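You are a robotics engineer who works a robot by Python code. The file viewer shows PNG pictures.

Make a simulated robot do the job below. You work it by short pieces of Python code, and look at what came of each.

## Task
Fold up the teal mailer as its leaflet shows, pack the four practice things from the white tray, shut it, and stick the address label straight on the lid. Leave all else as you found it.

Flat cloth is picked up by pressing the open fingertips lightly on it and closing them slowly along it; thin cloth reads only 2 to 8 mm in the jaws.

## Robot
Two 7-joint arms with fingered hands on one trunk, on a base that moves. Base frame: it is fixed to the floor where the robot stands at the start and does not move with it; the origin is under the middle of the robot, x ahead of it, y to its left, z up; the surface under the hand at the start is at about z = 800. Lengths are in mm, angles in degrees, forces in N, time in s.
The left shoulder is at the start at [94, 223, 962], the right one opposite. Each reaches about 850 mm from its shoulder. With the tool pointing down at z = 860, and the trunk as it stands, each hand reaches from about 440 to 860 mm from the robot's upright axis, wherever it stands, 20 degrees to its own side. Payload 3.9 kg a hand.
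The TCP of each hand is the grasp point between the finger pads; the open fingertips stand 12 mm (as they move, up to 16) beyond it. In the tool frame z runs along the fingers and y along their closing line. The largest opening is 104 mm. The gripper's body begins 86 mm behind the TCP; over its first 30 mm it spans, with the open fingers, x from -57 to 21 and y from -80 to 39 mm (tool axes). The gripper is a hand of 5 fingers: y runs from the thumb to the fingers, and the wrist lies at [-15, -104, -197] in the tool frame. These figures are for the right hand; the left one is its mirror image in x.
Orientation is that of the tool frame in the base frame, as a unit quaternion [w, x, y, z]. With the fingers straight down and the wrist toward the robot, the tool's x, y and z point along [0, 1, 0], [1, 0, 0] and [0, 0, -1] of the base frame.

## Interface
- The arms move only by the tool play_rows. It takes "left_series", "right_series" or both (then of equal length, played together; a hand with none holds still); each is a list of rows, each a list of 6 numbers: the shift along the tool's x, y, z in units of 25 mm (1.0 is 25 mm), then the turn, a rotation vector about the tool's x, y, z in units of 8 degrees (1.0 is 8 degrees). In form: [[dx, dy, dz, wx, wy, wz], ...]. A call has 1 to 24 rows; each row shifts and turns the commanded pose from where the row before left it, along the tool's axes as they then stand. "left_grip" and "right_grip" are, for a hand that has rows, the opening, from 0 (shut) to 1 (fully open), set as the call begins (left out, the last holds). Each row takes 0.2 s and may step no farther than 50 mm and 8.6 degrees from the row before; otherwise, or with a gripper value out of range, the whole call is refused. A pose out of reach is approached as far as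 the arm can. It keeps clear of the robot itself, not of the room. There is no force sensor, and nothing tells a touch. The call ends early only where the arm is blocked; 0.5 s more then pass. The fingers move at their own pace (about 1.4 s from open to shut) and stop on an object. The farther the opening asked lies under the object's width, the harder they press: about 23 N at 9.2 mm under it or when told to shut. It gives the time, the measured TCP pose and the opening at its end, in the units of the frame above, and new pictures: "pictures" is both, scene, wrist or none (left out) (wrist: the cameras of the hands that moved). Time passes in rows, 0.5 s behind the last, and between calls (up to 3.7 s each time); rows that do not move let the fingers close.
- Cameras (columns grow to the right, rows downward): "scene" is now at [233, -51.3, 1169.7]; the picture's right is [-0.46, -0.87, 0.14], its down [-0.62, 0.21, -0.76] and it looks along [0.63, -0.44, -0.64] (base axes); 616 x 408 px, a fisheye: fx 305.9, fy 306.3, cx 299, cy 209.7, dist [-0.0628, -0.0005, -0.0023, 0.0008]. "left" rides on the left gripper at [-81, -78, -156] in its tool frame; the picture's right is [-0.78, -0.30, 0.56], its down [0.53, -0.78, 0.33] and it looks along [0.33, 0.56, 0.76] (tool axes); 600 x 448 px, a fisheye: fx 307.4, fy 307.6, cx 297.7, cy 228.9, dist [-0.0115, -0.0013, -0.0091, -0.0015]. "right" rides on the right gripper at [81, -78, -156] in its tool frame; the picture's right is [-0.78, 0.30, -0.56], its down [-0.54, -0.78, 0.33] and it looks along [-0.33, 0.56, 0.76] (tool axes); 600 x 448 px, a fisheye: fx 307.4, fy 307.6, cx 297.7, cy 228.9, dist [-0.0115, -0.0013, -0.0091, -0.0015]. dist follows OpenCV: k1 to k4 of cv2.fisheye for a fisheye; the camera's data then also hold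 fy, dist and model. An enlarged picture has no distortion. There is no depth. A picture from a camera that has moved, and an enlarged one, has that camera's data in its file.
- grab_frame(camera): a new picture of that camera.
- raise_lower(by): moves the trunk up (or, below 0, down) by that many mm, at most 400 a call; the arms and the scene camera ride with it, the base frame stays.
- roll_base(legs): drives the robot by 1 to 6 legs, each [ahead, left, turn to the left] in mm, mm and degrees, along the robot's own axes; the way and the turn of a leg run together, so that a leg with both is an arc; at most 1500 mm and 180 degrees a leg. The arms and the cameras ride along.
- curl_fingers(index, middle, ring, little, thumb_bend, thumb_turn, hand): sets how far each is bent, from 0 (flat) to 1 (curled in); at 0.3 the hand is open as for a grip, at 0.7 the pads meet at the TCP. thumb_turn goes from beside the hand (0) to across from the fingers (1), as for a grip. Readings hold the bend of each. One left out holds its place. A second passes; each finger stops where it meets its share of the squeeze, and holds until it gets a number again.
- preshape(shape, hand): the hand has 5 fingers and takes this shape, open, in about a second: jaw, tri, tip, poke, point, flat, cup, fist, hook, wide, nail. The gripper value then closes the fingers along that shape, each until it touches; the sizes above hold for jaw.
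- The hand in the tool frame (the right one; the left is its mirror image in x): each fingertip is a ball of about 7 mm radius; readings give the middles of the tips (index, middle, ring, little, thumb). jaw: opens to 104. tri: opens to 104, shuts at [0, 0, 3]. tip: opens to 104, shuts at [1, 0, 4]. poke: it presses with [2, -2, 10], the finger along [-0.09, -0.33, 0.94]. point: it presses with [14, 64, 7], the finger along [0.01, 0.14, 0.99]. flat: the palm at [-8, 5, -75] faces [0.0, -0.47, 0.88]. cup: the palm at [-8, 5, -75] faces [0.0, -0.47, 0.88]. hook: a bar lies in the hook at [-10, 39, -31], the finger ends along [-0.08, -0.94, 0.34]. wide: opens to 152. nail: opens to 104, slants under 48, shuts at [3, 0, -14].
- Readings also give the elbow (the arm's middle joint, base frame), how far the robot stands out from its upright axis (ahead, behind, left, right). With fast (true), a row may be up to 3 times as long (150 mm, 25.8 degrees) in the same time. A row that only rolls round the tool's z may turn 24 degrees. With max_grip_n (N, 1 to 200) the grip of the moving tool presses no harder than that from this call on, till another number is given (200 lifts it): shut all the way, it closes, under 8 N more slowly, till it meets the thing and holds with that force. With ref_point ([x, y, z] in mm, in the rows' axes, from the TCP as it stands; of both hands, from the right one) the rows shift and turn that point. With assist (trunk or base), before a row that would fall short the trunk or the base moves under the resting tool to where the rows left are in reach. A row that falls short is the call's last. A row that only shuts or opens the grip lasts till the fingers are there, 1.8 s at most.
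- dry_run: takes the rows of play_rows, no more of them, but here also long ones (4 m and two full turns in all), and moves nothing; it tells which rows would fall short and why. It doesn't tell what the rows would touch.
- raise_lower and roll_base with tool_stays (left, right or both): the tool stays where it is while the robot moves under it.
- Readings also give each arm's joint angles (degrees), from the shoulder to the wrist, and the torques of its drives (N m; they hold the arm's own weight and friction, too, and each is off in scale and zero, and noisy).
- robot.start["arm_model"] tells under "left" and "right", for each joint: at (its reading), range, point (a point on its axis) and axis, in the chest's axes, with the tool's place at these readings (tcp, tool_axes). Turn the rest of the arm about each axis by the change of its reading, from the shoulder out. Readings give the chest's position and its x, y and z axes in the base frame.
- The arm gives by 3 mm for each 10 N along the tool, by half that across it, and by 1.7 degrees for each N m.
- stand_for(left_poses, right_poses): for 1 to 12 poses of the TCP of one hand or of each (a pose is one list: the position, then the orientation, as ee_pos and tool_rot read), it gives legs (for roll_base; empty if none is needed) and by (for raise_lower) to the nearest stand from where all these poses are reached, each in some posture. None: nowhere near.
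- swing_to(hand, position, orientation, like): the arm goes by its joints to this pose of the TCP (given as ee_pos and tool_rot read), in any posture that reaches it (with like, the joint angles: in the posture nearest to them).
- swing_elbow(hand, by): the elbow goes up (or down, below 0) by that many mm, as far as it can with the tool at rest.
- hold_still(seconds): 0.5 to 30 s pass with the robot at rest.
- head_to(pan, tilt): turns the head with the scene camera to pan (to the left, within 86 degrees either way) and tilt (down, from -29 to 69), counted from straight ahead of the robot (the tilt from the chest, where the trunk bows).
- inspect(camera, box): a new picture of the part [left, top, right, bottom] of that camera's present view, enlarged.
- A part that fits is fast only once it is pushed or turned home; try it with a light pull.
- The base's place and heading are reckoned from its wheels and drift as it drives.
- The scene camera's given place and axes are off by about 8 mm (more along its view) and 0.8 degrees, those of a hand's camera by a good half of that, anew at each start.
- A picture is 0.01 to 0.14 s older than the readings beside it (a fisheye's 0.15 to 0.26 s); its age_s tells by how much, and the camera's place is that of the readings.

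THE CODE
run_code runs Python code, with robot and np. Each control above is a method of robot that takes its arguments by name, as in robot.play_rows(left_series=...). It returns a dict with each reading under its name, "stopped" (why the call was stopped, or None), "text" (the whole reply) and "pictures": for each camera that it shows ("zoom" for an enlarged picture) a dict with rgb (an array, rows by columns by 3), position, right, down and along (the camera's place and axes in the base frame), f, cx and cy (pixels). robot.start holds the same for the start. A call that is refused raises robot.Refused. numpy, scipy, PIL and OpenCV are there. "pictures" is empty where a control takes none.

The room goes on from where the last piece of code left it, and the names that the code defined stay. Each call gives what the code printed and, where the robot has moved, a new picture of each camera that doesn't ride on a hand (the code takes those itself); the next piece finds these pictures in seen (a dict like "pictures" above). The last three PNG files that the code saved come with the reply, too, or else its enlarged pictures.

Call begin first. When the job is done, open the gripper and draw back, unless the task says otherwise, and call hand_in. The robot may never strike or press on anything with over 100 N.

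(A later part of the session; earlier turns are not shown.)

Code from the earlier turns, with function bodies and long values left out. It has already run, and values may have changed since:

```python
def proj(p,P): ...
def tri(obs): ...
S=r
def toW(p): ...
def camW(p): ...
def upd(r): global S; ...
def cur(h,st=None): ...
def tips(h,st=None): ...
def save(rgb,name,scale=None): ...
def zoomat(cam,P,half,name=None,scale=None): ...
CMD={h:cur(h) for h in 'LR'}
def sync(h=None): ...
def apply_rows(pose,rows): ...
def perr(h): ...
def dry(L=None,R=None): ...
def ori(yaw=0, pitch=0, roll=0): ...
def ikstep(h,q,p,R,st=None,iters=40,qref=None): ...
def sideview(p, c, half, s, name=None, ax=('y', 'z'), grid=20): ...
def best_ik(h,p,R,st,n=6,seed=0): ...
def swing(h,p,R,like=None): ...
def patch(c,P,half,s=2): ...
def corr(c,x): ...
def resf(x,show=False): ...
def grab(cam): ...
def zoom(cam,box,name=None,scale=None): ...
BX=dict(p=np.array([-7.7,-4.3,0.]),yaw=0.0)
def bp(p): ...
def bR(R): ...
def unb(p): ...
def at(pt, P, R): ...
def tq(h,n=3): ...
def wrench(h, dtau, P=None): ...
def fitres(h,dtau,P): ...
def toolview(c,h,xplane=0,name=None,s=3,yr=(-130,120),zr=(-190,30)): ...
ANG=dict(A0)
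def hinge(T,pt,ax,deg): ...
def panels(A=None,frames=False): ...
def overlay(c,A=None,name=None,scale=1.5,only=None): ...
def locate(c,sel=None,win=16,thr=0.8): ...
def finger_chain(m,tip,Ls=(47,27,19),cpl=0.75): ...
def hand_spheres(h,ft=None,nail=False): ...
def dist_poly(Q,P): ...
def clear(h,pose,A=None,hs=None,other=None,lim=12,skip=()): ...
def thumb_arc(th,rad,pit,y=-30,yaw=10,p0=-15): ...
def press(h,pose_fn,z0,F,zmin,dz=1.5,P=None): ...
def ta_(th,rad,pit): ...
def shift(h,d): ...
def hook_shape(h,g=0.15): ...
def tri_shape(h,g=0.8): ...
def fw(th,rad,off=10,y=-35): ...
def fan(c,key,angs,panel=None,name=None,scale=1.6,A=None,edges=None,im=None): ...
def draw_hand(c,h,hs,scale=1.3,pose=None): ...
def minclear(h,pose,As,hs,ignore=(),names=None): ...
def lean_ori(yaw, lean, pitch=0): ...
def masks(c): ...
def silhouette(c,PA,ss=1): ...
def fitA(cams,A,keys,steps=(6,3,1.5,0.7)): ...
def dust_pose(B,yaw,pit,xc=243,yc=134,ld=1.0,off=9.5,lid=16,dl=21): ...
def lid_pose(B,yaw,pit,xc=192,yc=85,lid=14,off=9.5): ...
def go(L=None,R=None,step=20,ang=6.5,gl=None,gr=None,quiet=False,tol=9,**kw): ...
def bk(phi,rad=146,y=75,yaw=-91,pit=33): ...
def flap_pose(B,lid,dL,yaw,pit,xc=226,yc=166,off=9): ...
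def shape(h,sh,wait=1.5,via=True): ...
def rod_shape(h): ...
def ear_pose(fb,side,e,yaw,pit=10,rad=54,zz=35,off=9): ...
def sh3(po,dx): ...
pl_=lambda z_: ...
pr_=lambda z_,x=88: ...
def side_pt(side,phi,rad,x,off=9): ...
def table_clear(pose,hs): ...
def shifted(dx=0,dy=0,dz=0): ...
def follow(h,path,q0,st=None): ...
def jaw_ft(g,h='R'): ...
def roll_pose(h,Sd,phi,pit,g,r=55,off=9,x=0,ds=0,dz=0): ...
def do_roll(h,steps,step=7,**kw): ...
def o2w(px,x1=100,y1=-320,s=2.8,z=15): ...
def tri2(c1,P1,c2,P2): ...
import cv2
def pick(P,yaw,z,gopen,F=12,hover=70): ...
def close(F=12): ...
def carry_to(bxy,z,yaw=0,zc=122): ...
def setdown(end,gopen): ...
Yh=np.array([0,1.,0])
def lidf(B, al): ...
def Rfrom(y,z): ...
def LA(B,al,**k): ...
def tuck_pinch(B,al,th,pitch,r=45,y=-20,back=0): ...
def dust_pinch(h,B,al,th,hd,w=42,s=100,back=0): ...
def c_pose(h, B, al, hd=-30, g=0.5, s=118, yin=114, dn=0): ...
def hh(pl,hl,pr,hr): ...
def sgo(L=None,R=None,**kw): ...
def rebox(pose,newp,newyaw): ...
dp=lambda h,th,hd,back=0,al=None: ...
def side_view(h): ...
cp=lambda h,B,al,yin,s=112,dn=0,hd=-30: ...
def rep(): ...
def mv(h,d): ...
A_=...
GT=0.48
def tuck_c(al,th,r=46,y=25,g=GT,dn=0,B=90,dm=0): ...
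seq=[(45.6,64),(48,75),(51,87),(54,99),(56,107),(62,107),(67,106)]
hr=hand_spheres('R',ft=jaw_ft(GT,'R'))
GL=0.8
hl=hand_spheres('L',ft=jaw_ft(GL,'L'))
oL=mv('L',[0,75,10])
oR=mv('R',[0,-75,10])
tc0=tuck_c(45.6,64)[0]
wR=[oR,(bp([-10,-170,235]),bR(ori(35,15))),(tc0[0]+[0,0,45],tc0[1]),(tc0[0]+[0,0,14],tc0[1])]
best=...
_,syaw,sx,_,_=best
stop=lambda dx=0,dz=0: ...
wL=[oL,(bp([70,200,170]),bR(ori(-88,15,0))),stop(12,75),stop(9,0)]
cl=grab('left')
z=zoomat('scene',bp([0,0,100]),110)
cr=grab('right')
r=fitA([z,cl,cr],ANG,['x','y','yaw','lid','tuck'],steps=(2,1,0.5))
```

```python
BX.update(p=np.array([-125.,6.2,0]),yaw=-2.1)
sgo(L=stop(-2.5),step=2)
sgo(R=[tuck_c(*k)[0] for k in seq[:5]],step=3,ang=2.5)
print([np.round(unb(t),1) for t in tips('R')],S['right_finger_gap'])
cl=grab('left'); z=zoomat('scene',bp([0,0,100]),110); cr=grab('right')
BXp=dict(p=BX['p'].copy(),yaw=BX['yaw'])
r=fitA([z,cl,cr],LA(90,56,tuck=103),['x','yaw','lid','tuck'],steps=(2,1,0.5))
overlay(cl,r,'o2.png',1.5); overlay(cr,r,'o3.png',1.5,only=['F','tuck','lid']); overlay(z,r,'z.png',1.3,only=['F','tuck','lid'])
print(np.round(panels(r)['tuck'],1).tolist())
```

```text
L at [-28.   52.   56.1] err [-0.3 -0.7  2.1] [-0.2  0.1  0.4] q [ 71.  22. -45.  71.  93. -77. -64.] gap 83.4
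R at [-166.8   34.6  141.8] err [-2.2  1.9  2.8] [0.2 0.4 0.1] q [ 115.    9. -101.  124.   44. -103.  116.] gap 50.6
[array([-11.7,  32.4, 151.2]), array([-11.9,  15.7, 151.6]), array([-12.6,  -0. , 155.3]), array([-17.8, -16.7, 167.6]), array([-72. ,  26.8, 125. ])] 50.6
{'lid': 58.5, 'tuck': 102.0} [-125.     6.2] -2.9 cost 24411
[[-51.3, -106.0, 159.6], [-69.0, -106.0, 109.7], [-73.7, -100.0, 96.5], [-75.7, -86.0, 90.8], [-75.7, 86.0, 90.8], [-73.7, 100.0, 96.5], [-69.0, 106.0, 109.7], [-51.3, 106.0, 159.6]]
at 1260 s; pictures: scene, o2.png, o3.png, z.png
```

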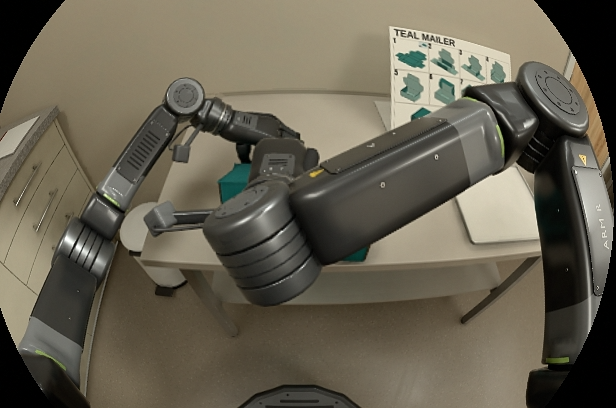

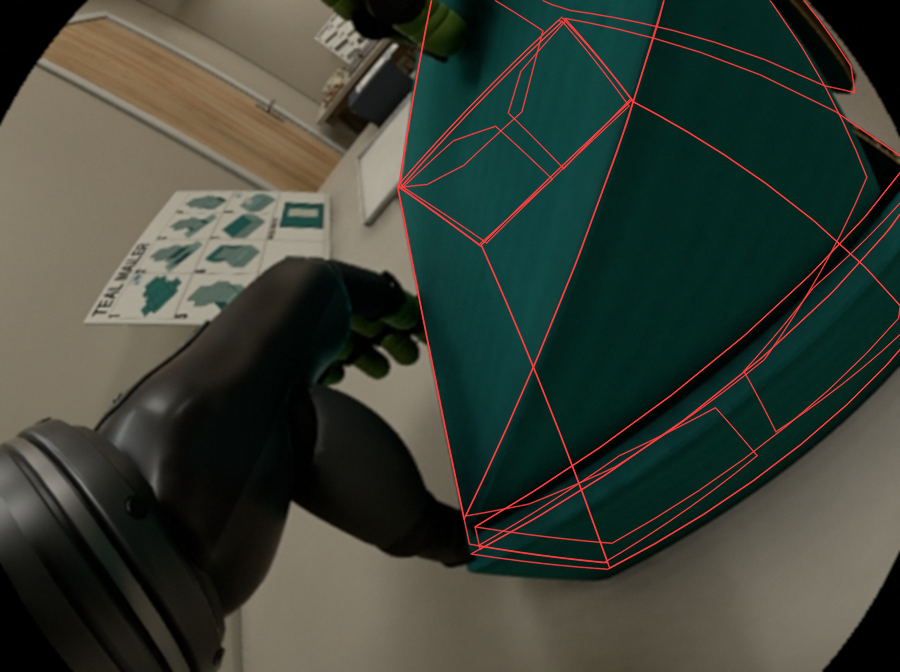

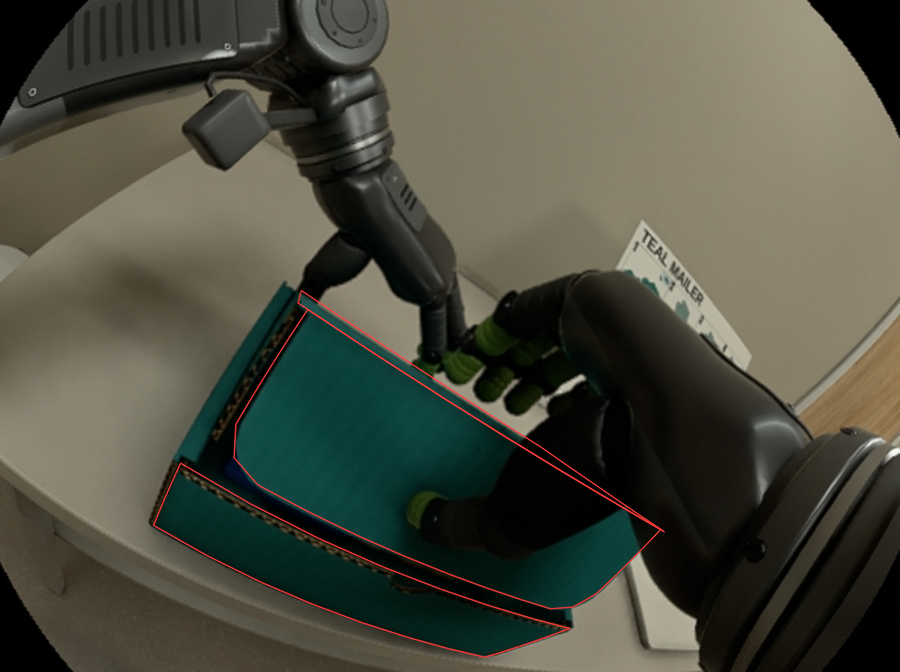

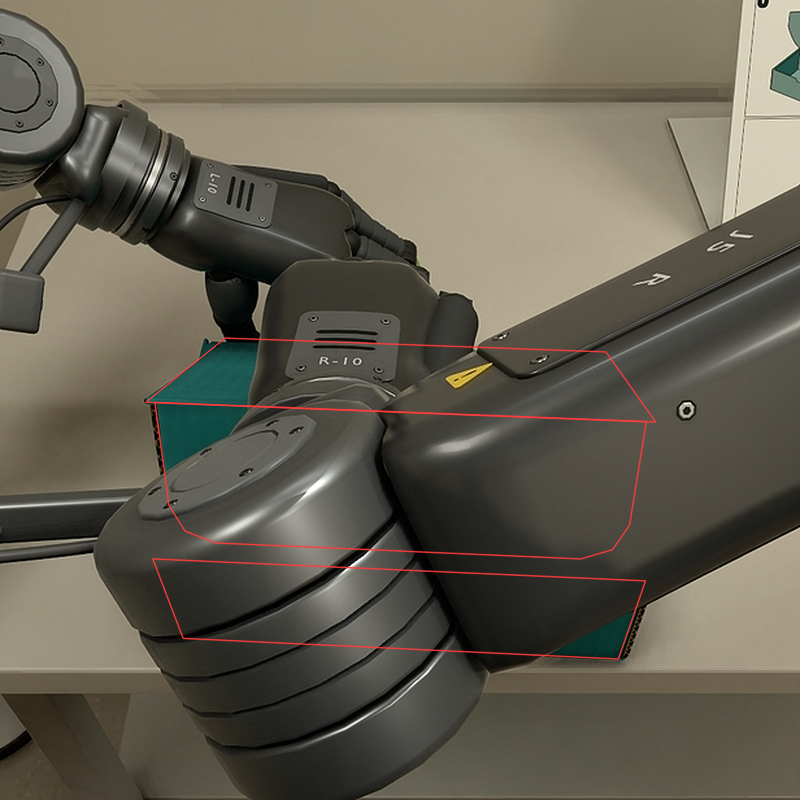

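```python
BX.update(BXp)
sgo(R=tuck_c(57,107,dm=-2.5)[0],step=2)
cr=grab('right'); cl=grab('left')
z1=zoomat('right',bp([-77,60,85]),70)
sgo(R=[tuck_c(60,107,dm=-2.5)[0],tuck_c(63.5,107,dm=-2.0)[0]],step=2,ang=1.5)
print([np.round(unb(t),1) for t in tips('R')],S['right_finger_gap'])
z2=zoomat('right',bp([-77,60,85]),70)
save(np.hstack([z1['rgb'],z2['rgb']]),'z.png')
cr=grab('right'); cl=grab('left')
r=fitA([cl,cr],LA(90,65,tuck=105,F=87),['lid','tuck'],steps=(2,1,0.5))
overlay(cl,r,'o2.png',1.5); overlay(cr,r,'o3.png',1.5,only=['F','tuck','lid'])
```

```text
R at [-163.8   34.8  137.6] err [-0.9  2.2  2. ] [0.3 0.2 0.2] q [ 114.    9. -101.  123.   43. -102.  116.] gap 49.9
R at [-170.    34.   124.1] err [-1.   1.2  1.8] [0.  0.2 0. ] q [ 113.    6. -106.  126.   36. -108.  121.] gap 50.2
[array([-16.2,  31.6, 137.1]), array([-16.4,  14.9, 137.4]), array([-17.6,  -0.8, 141.1]), array([-24.1, -17.4, 152.7]), array([-71.5,  26.6, 102.6])] 50.2
{'lid': 65.0, 'tuck': 112.0} [-125.     6.2] -2.1 cost 6546
at 1263 s; pictures: scene, z.png, o2.png, o3.png
```

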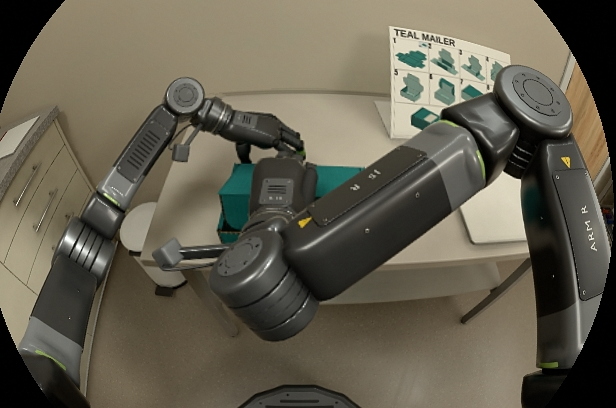

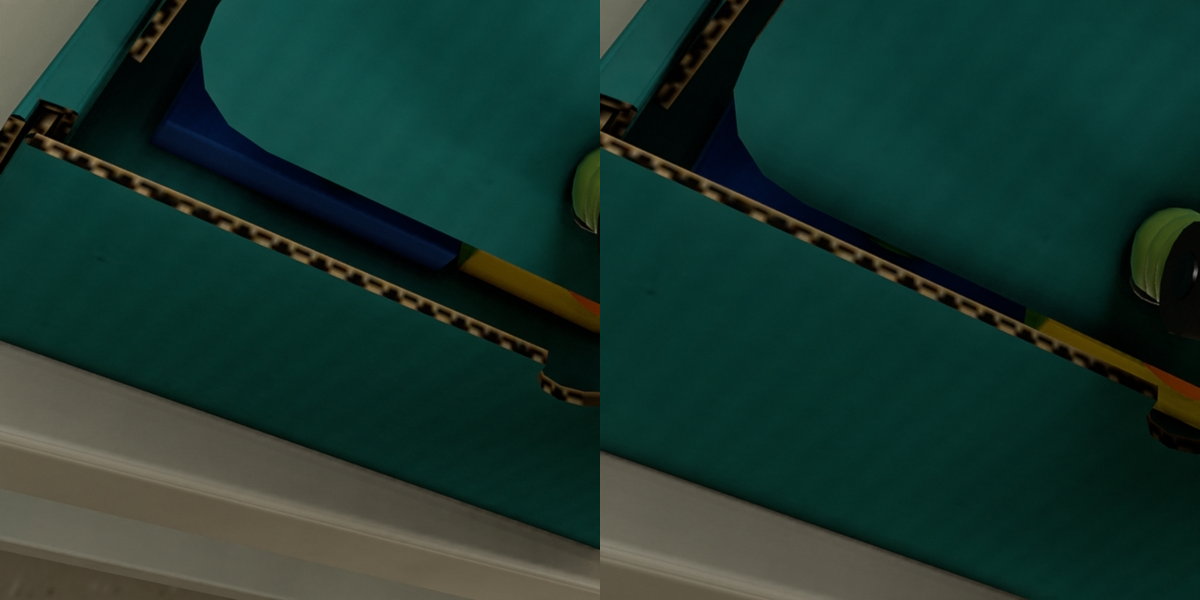

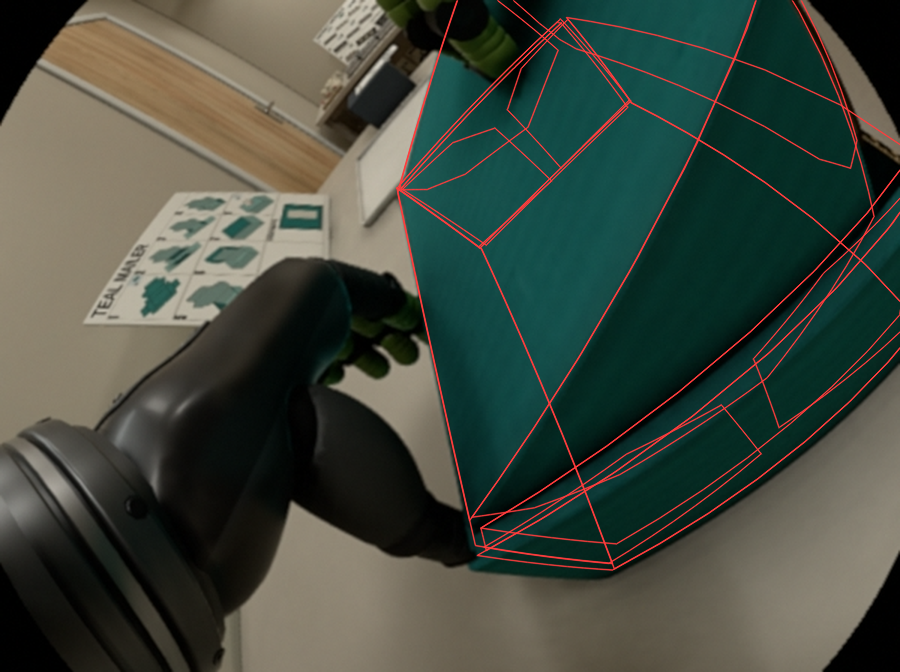

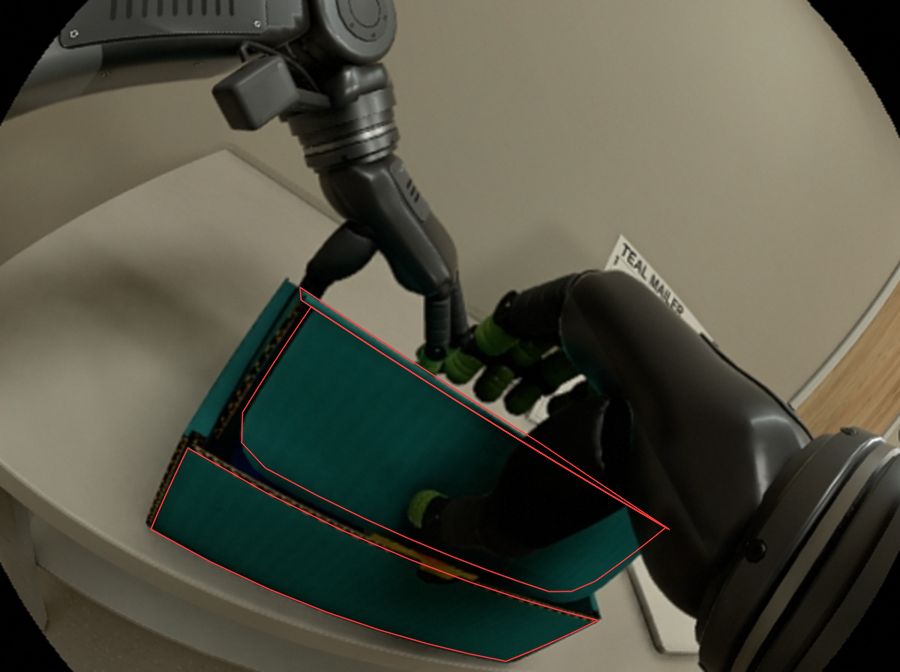

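```python
ftR=np.array(jaw_ft(GT,'R')); FM=(ftR[0]+ftR[1])/2
def lid_press(al,pitch,s=111,y=22.5,dn=0):
    H,u,n=lidf(90,al); return at(FM,H+s*u+(8.5+dn)*n+y*Yh,ori(0,pitch))
print(np.round(unb(CMD['R'][0]+CMD['R'][1]@FM),1),np.round(unb(lid_press(64,32)[0]+lid_press(64,32)[1]@FM),1))
lp=[lid_press(66,31,s=108),lid_press(68,26,s=110),lid_press(70,15,s=112),lid_press(72,6,s=114)]
for ps,al in zip(lp,(66,68,70,72)): print(clear('R',ps,LA(90,al,tuck=101),hr,lim=12)[:6])
sgo(R=lp,step=2.5,ang=3)
z2=zoomat('right',bp([-77,50,85]),100)
cr=grab('right'); cl=grab('left')
r=fitA([cl,cr],LA(90,72,tuck=100,F=89),['lid','tuck'],steps=(2,1,0.5))
save(z2['rgb'],'z.png'); overlay(cr,r,'o3.png',1.5,only=['F','tuck','lid'])
```

```text
[-15.7  22.5 135.7] [-19.   22.5 136.3]
[(-5, 'thumb3', 'tuck'), (-1, 'index3', 'lid'), (-1, 'middle3', 'lid'), (2, 'ring3', 'lid'), (10, 'little3', 'lid'), (11, 'thumb3', 'F')]
[(-1, 'index3', 'lid'), (-1, 'middle3', 'lid'), (2, 'ring3', 'lid'), (2, 'thumb3', 'tuck'), (12, 'little3', 'lid')]
[(-1, 'index3', 'lid'), (-1, 'middle3', 'lid'), (2, 'ring3', 'lid'), (11, 'thumb3', 'tuck')]
[(-1, 'index3', 'lid'), (-1, 'middle3', 'lid'), (3, 'ring3', 'lid')]
R at [-185.1   34.6  124.8] err [-0.   1.1  0.9] [-0.1  0.  -0. ] q [111.  12. -93. 118.  60. -97. 107.] gap 49.4
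{'lid': 73.0, 'tuck': 93.5} [-125.     6.2] -2.1 cost 8378
at 1266 s; pictures: scene, z.png, o3.png
```

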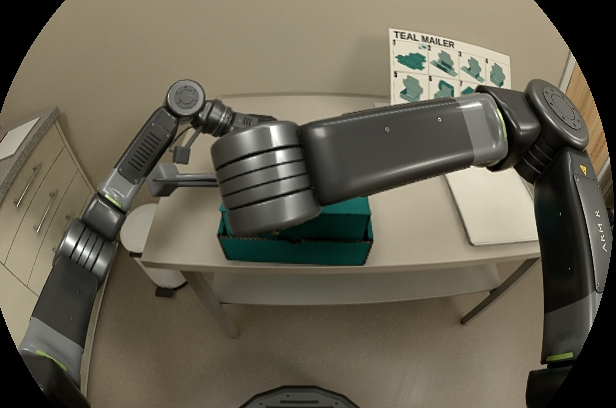

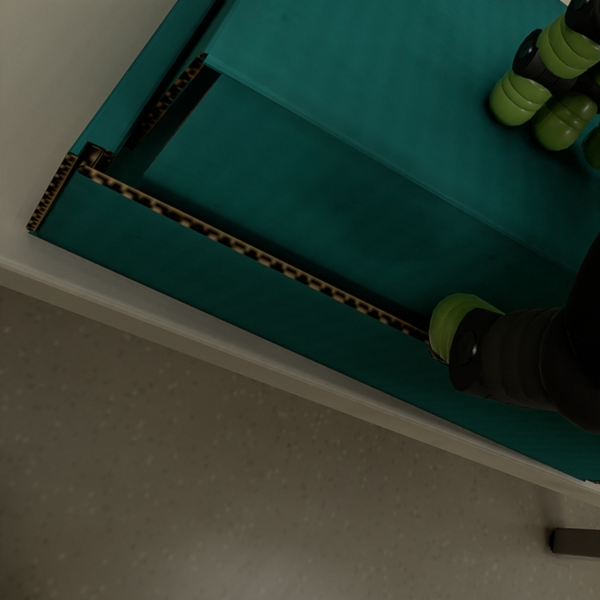

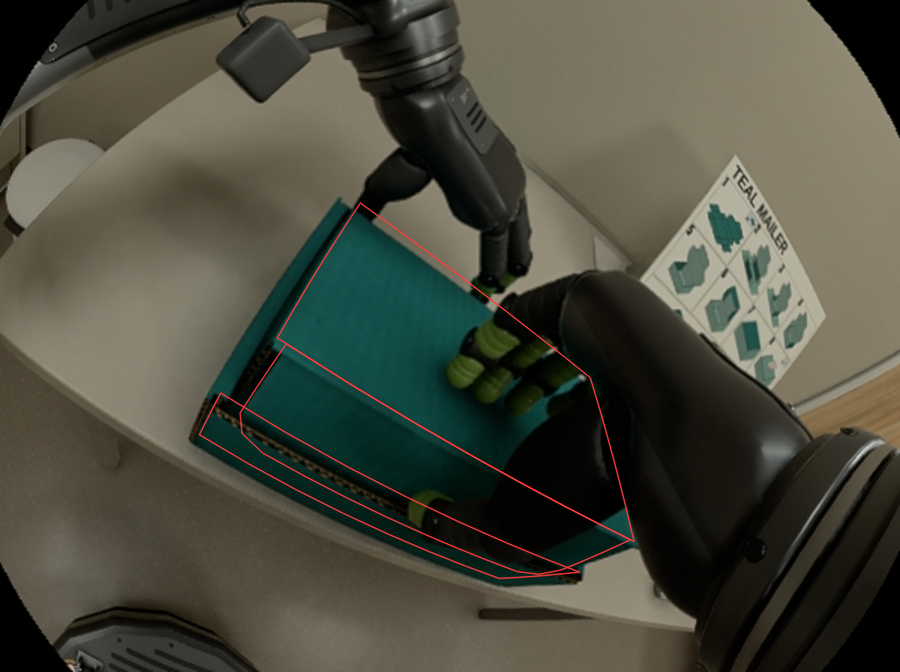

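```python
lp=[lid_press(78,4,s=111),lid_press(84,2,s=108),lid_press(88,0,s=107),lid_press(90.5,0,s=107)]
sgo(R=lp,step=2.5,ang=3)
print([np.round(unb(t),1) for t in tips('R')],S['right_finger_gap'])
z2=zoomat('right',bp([-60,40,80]),130)
cr=grab('right'); cl=grab('left')
save(z2['rgb'],'z.png'); save(np.hstack([cl['rgb'],cr['rgb']]),'w.png')
```

```text
R at [-186.5   35.7   94.3] err [-0.4  2.3  2.7] [-0.   0.2 -0.1] q [107.  13. -94. 115.  61. -94. 104.] gap 50.1
[array([-31. ,  33.2,  90.1]), array([-29.5,  17.1,  90.6]), array([-29.5,   0.3,  93.9]), array([-28.9, -16.3, 107.2]), array([-94.5,  27. ,  91.6])] 50.1
at 1269 s; pictures: scene, z.png, w.png
```

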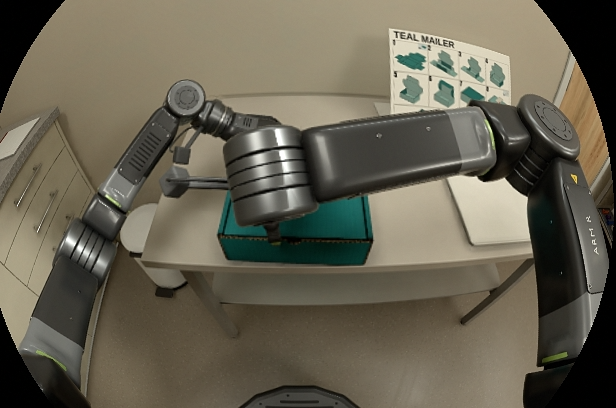

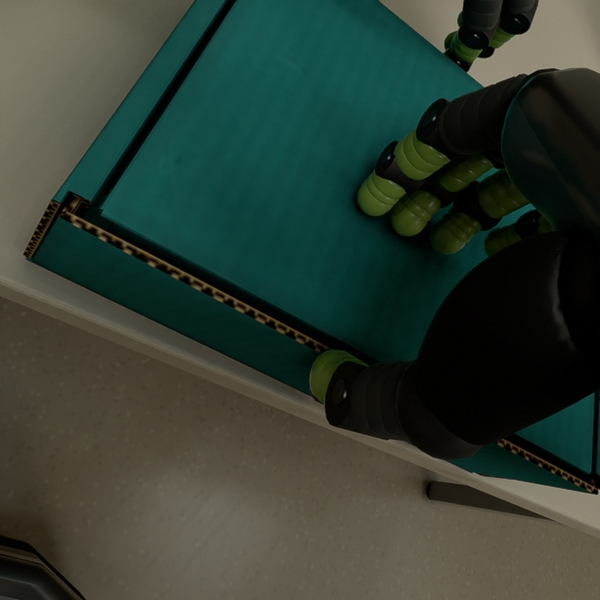

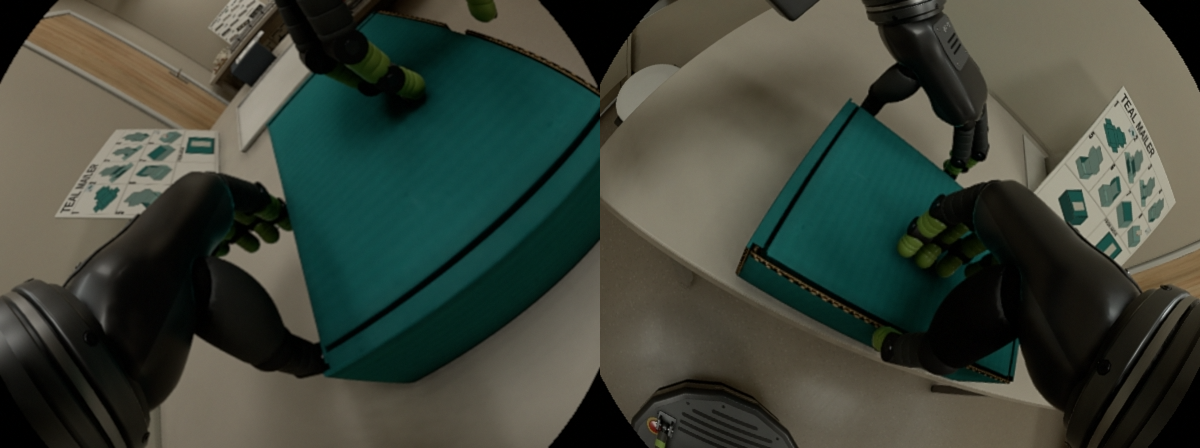

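```python
p,R=CMD['R']
go(R=(p+[0,0,-4],R),step=1.5)
print([np.round(unb(t),1) for t in tips('R')][:2],perr('R')[0])
upd(robot.hold_still(seconds=5))
print([np.round(unb(t),1) for t in tips('R')][:2],perr('R')[0])
cl0=grab('left')
p,R=CMD['R']
go(R=(p+[0,0,14],R),step=2)
go(R=(p+[0,0,45],R),step=6)
upd(robot.hold_still(seconds=1))
cr=grab('right'); cl=grab('left')
r=fitA([cl,cr],LA(90,88,tuck=90,F=89),['x','yaw','lid'],steps=(2,1,0.5))
save(np.hstack([cl0['rgb'],cl['rgb']]),'w.png'); overlay(cr,r,'o3.png',1.5,only=['F','SL','SR','lid'])
```

```text
R at [-185.6   36.    90. ] err [0.5 2.5 2.4] [-0.   0.2 -0. ] q [107.  13. -94. 115.  61. -94. 105.] gap 50.1
[array([-30.2,  33.5,  85.8]), array([-29.7,  16.6,  85.9])] [0.5 2.5 2.4]
[array([-30.2,  33.2,  85.7]), array([-29.7,  16.3,  85.8])] [0.4 2.3 2.2]
R at [-186.2   34.1  102.8] err [-0.1  0.7  1.2] [-0.1  0.3 -0.2] q [108.  13. -92. 115.  63. -95. 104.] gap 49.9
R at [-186.7   35.6  135.3] err [-0.6  2.2  2.7] [-0.1  0.3 -0.2] q [112.  13. -90. 114.  67. -96. 102.] gap 49.9
{'lid': 92.0} [-130.     6.2] -2.1 cost 6132
at 1279 s; pictures: scene, w.png, o3.png
```

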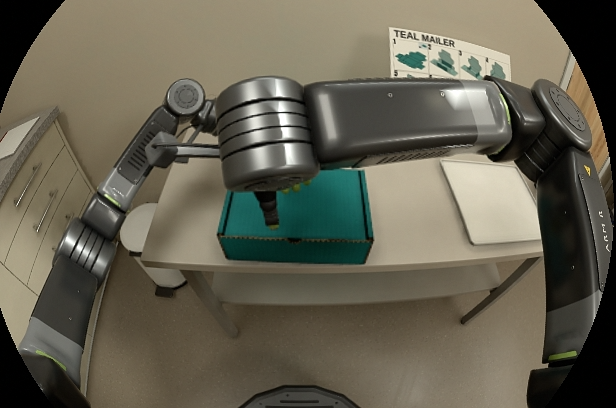

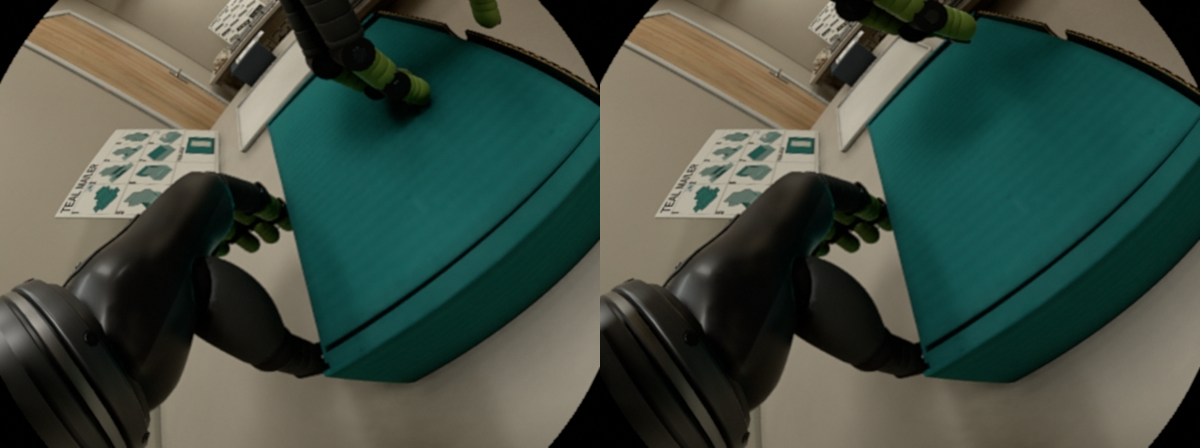

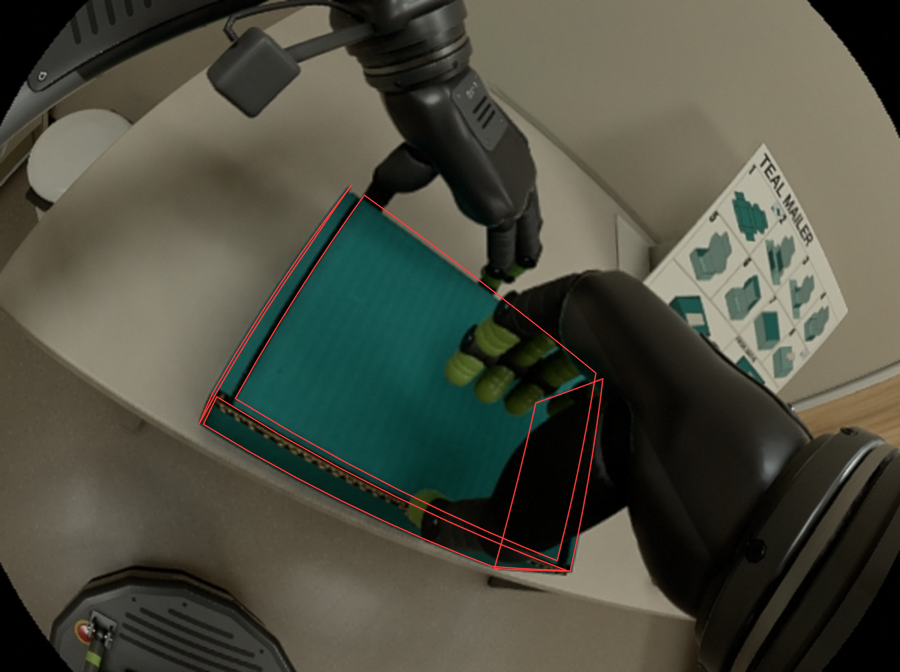

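```python
ANG.update(r); ANG.update(lid=91.5)
sgo(R=(np.array([-150.,-330,170]),ori(20,5)),step=25)
sgo(L=stop(15,0),step=6)
sgo(L=[stop(15,70),(np.array([-120.,260,170]),ori(-70,15)),(np.array([-220.,330,170]),ori(-45,10))],step=22)
z=zoomat('scene',bp([0,0,60]),95); cl=grab('left'); cr=grab('right')
fitA([z,cl,cr],ANG,['x','y','yaw'],steps=(2,1,0.5))
overlay(z,ANG,'o1.png',1.5,only=['F','SL','SR','lid','TL','TR']); save(z['rgb'],'z.png')
lz=zoomat('right',[200,-545,60],70)
save(np.hstack([cr['rgb'],lz['rgb'][:448]]),'r.png')
```

```text
R at [-151.  -328.4  171.5] err [-1.   1.6  1.5] [ 0.2  0.2 -0.3] q [108.  82. -82. 118.  87. -65.  19.] gap 49.9
L at [-15.6  51.4  54.5] err [-0.4 -0.6  0.5] [-0.   0.1  0. ] q [ 73.  20. -45.  65.  94. -78. -68.] gap 84.0
L at [-223.4  329.6  171.1] err [-3.4 -0.4  1.1] [ 0.1 -0.1 -0.1] q [ 41. 102. -23. 120. 123. -50. -27.] gap 84.0
{} [-131.8    6.2] -1.9 cost 6984
at 1290 s; pictures: scene, o1.png, z.png, r.png
```

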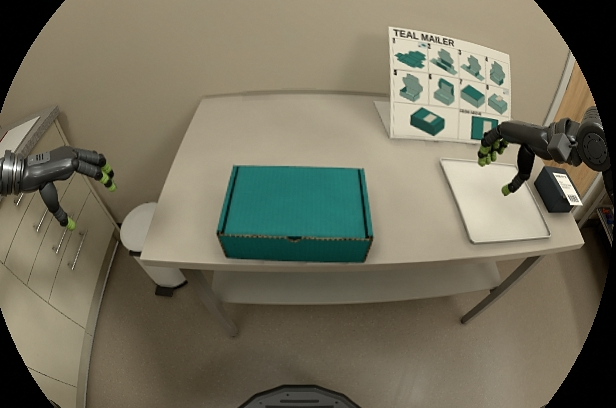

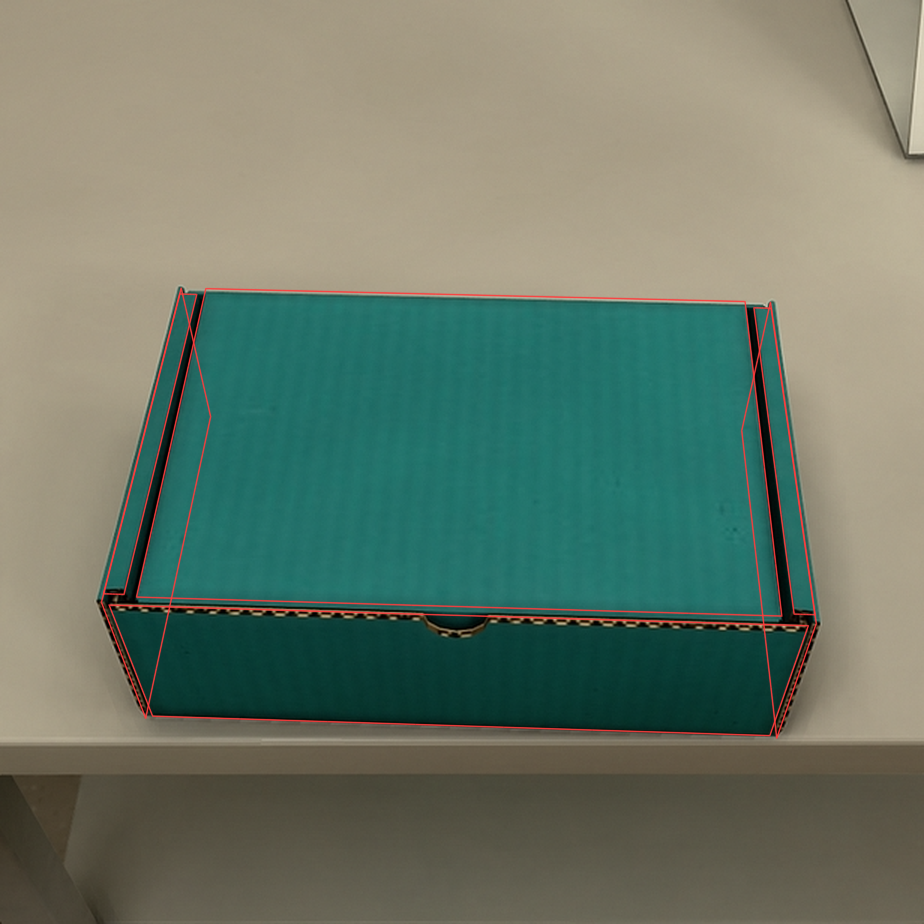

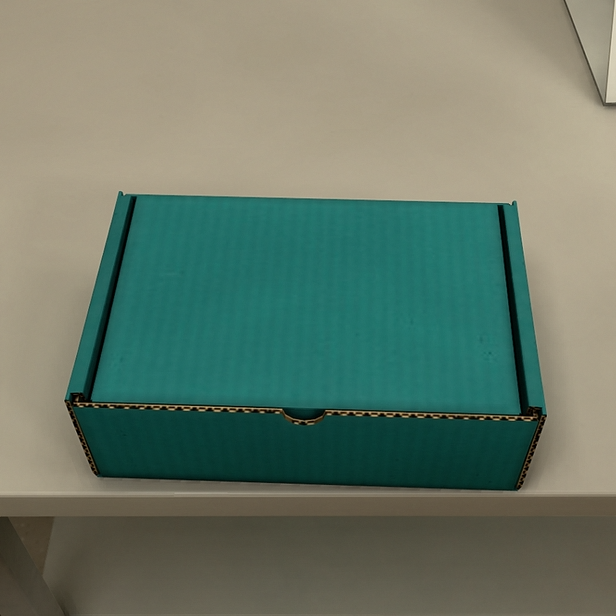

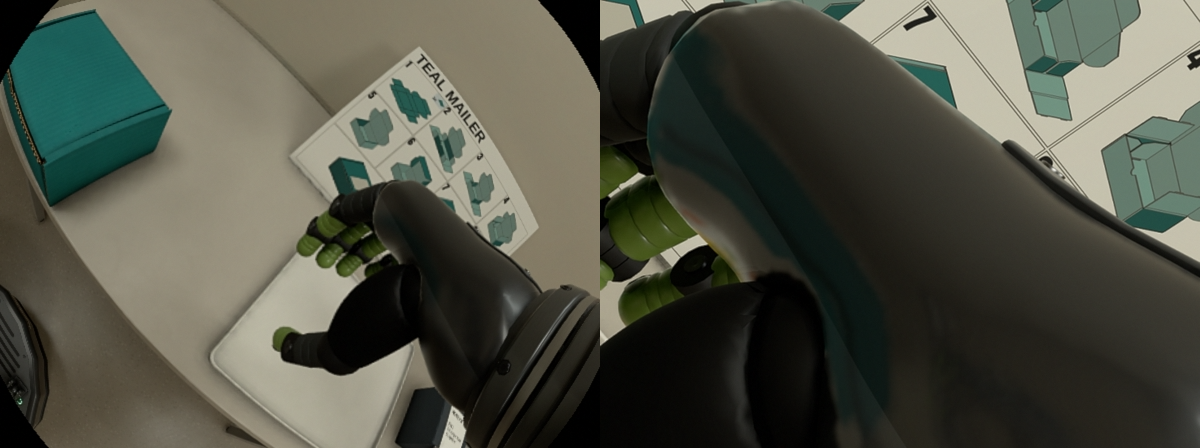

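```python
sgo(R=(np.array([-230.,-420,200]),ori(15,10)),step=25)
ch=toW(S['chest position'])
r=robot.roll_base(legs=[[float(-650-ch[0]),float(-400-ch[1]),0]]); upd(r); sync(['L','R'])
print(r['stopped'],S['robot x, y, heading'],np.round(toW(S['chest position'])),cur('L')[0],cur('R')[0])
upd(robot.head_to(pan=-20,tilt=35))
z=zoomat('scene',[-40,-740,50],55); cr=grab('right')
zr=zoomat('right',[-40,-740,50],90)
save(np.hstack([z['rgb'][:600],zr['rgb']]),'z.png'); save(cr['rgb'],'r.png')
lz=zoomat('scene',[190,-545,60],40); save(cv2.resize(lz['rgb'],None,fx=1.5,fy=1.5,interpolation=cv2.INTER_CUBIC),'leaf.png')
```

```text
R at [-232.9 -417.9  201.7] err [-2.9  2.1  1.7] [-0.2  0.1 -0. ] q [112. 104. -76. 122.  97. -67.   6.] gap 49.9
None [11.7, -92.6, -20.6] [-648. -402.  266.] [-258.7  -69.6  170.9] [-269.3 -817.2  202.1]
at 1296 s; pictures: scene, z.png, r.png, leaf.png
```

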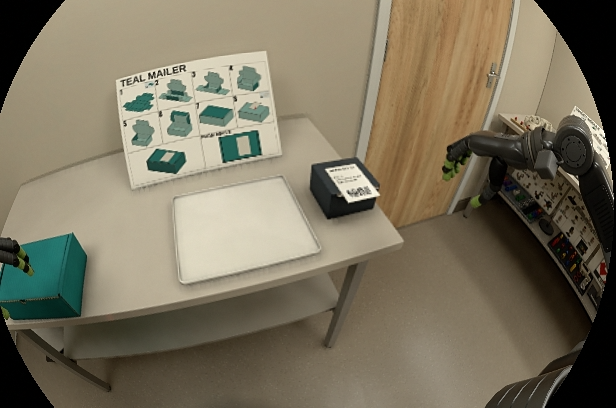

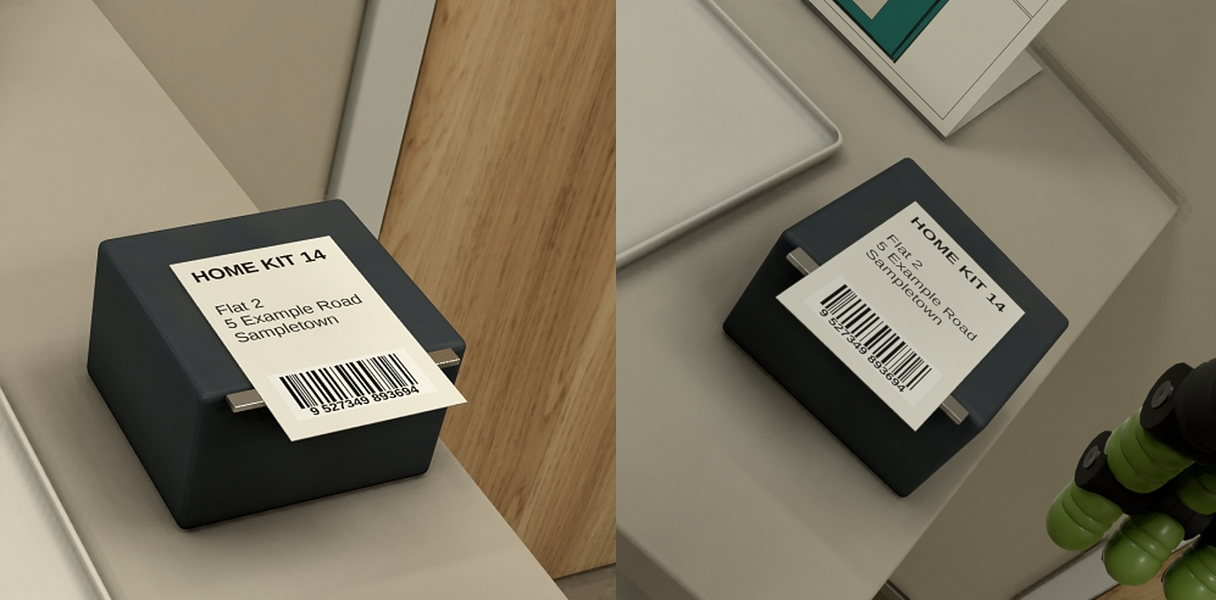

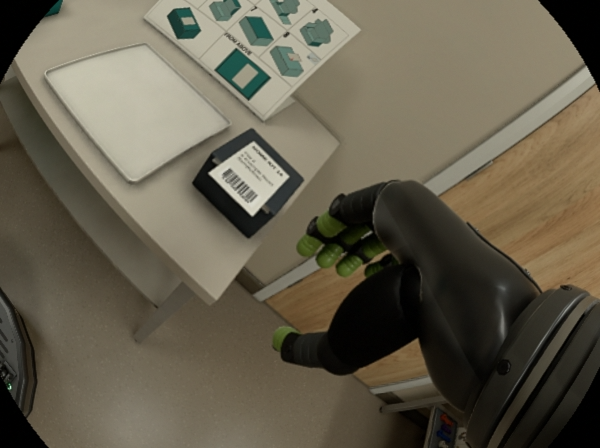

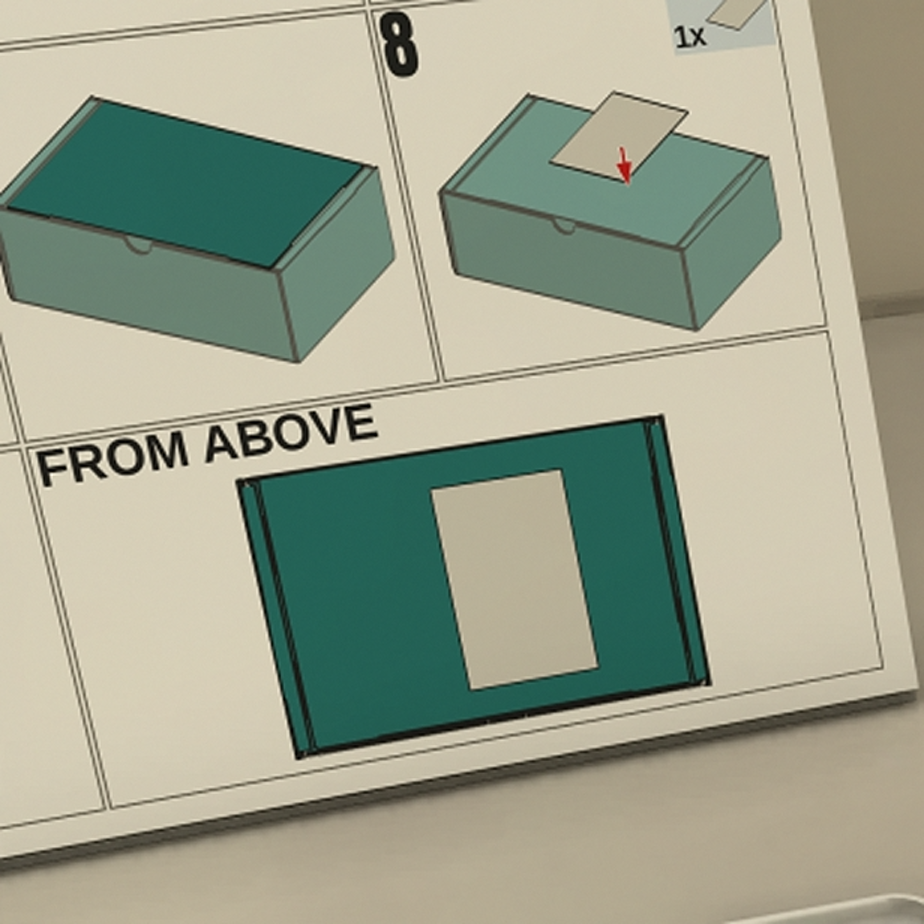

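```python
def T2(a,b):
    o=tri([(z,a),(zr,b)]); return o
LB={}
for k,(a,b) in {'fl':((169,265),(300,201)),'fr':((329,236),(409,313)),'nr':((466,402),(301,431)),'nl':((292,441),(160,297)),
   'Dfl':((99,242),(291,156)),'Dfr':((343,199),(453,322)),'Dnl':((207,401),(168,232)),'barL':((233,407),(171,256)),'barR':((461,358),(344,420)),'botL':((186,529),(107,328)),'botR':((428,474),(287,497))}.items():
    o=T2(a,b); LB[k]=np.array(o[0]); print(k,np.round(o[0],1),np.round(o[1],1))
print('len',np.linalg.norm(LB['fl']-LB['nl']),np.linalg.norm(LB['fr']-LB['nr']),'w',np.linalg.norm(LB['fl']-LB['fr']),np.linalg.norm(LB['nl']-LB['nr']))
Hh=cv2.getPerspectiveTransform(np.float32([[236,480],[663,415],[711,685],[297,759]]),np.float32([[79,122],[79,-122],[-79,-122],[-79,122]]))
print(np.round(cv2.perspectiveTransform(np.float32([[[430,489],[561,468],[599,667],[470,690]]]),Hh)[0],1))
```

```text
fl [ -14.2 -689.6   73.8] [0.3 0.3]
fr [ -14.  -765.8   73.9] [0.2 0.2]
nr [-127.1 -767.1   72.8] [0.4 0.4]
nl [-129.1 -690.4   73.7] [0.1 0.1]
Dfl [  11.  -667.9   72. ] [0.1 0.1]
Dfr [  10.7 -785.9   73.1] [0.1 0. ]
Dnl [ -97.6 -669.7   72.6] [0.4 0.4]
barL [-103.8 -678.3   71.3] [0.7 0.7]
barR [-105.6 -777.2   75. ] [0.1 0.1]
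botL [ -96.8 -670.5    1.1] [0.5 0.5]
botR [ -95.3 -787.     0.2] [1.1 1.1]
len 114.83647834153403 113.14166446465067 w 76.2165926160002 76.73289438428665
[[ 58.   17.8]
 [ 58.3 -57.9]
 [-57.2 -58.3]
 [-57.4  18. ]]
at 1296 s; pictures: none, as the robot has not moved
```

```python
tri_shape('R',0.0); upd(robot.hold_still(seconds=1))
ftc=np.array(S['right_fingertips']); print('closed',ftc.tolist())
go(R=CMD['R'],gr=0.3); upd(robot.hold_still(seconds=1))
fto=np.array(S['right_fingertips']); print('open',fto.tolist())
ho=hand_spheres('R')
PIN=np.array([0,-0.5,3.5])
def lab_pose(X,Y,Z,pitch,yaw=0): 
    R_=ori(yaw,pitch); return (np.array([X,Y,Z],float)-R_@PIN,R_)
for pt in (76,80,84,88):
    ps=lab_pose(-116.5,-728,73.7,pt)
    print(pt,table_clear(ps,ho),table_clear(lab_pose(-170,-728,73.7,pt),ho))
print(S['right_joint angles'])
pre1=lab_pose(-150,-790,170,50); pre2=lab_pose(-175,-728,76,82)
print(dry(R=[pre1,pre2,lab_pose(-116.5,-728,73.7,82),lab_pose(-130,-728,130,75)]))
```

```text
closed [[7.8, 2.5, 4.1], [-8.7, -0.1, 2.1], [-25.3, -4.5, -65.9], [-37.4, -4.7, -71.1], [0.7, -2.2, 0.8]]
R at [-269.2 -816.8  202.2] err [0.1 0.4 0.1] [-0.1  0.1  0.2] q [112. 104. -76. 122.  97. -67.   6.] gap 32.3
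open [[8.1, 24.0, 4.3], [-8.6, 24.3, 3.7], [-24.5, -7.1, -55.1], [-35.7, -7.6, -62.4], [-0.6, -23.1, 3.5]]
76 (np.float64(36.3), 'thumb1') (np.float64(36.9), 'thumb2')
80 (np.float64(31.7), 'flange') (np.float64(33.8), 'thumb2')
84 (np.float64(23.7), 'flange') (np.float64(30.0), 'thumb1')
88 (np.float64(16.1), 'flange') (np.float64(25.3), 'thumb1')
[111.5, 103.6, -75.9, 122.0, 97.2, -67.3, 5.9]
every row is in reach
right fingertips at the last pose, as now bent (base frame): [[395.0, -583.0, 952.0], [388.0, -600.0, 953.0], [322.0, -592.0, 939.0], [311.0, -599.0, 940.0], [379.0, -587.0, 908.0]]
at 1305 s; pictures: scene
```

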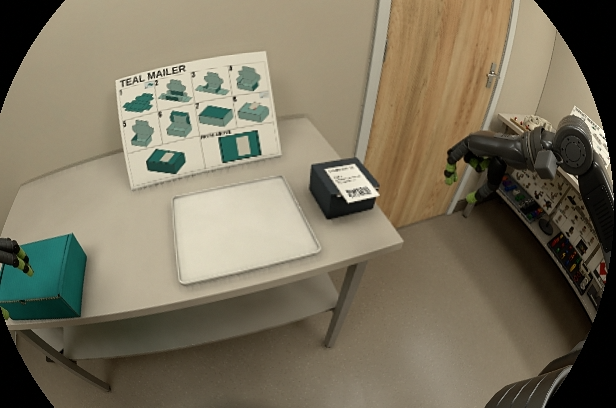

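```python
pre1=lab_pose(-190,-780,150,55); pre2=lab_pose(-170,-728,74,86)
print(dry(R=[pre1,pre2,lab_pose(-116.5,-728,73.7,86),lab_pose(-130,-728,130,80)]))
sgo(R=[pre1,pre2],step=18)
print(np.round([tips('R')[i] for i in (0,1,4)],1).tolist())
cr=grab('right'); zr2=zoomat('right',[-90,-728,74],90); z=zoomat('scene',[-80,-735,60],50)
def mark(c,pts,scale=1):
    im=np.ascontiguousarray(c['rgb'].copy())
    for P in pts:
        u=proj(c,np.asarray(P,float)); u=np.asarray(u).ravel()
        cv2.drawMarker(im,(int(round(u[0])),int(round(u[1]))),(255,0,0),cv2.MARKER_CROSS,10,1)
    return im
pts=[LB[k] for k in ('fl','fr','nr','nl')]
save(np.hstack([mark(zr2,pts),mark(z,pts)[:600]]),'z.png'); save(cr['rgb'],'r.png')
```

```text
every row is in reach
right fingertips at the last pose, as now bent (base frame): [[393.0, -583.0, 953.0], [386.0, -599.0, 953.0], [321.0, -591.0, 934.0], [311.0, -599.0, 934.0], [381.0, -588.0, 908.0]]
R at [-173.7 -728.3   74.6] err [-0.3 -0.3 -0.1] [0.2 0.3 0.1] q [  84.   66. -136.  113.  -76. -101.  141.] gap 32.5
[[-167.7, -720.3, 98.2], [-168.2, -737.0, 98.5], [-172.0, -728.8, 51.3]]
at 1309 s; pictures: scene, z.png, r.png
```

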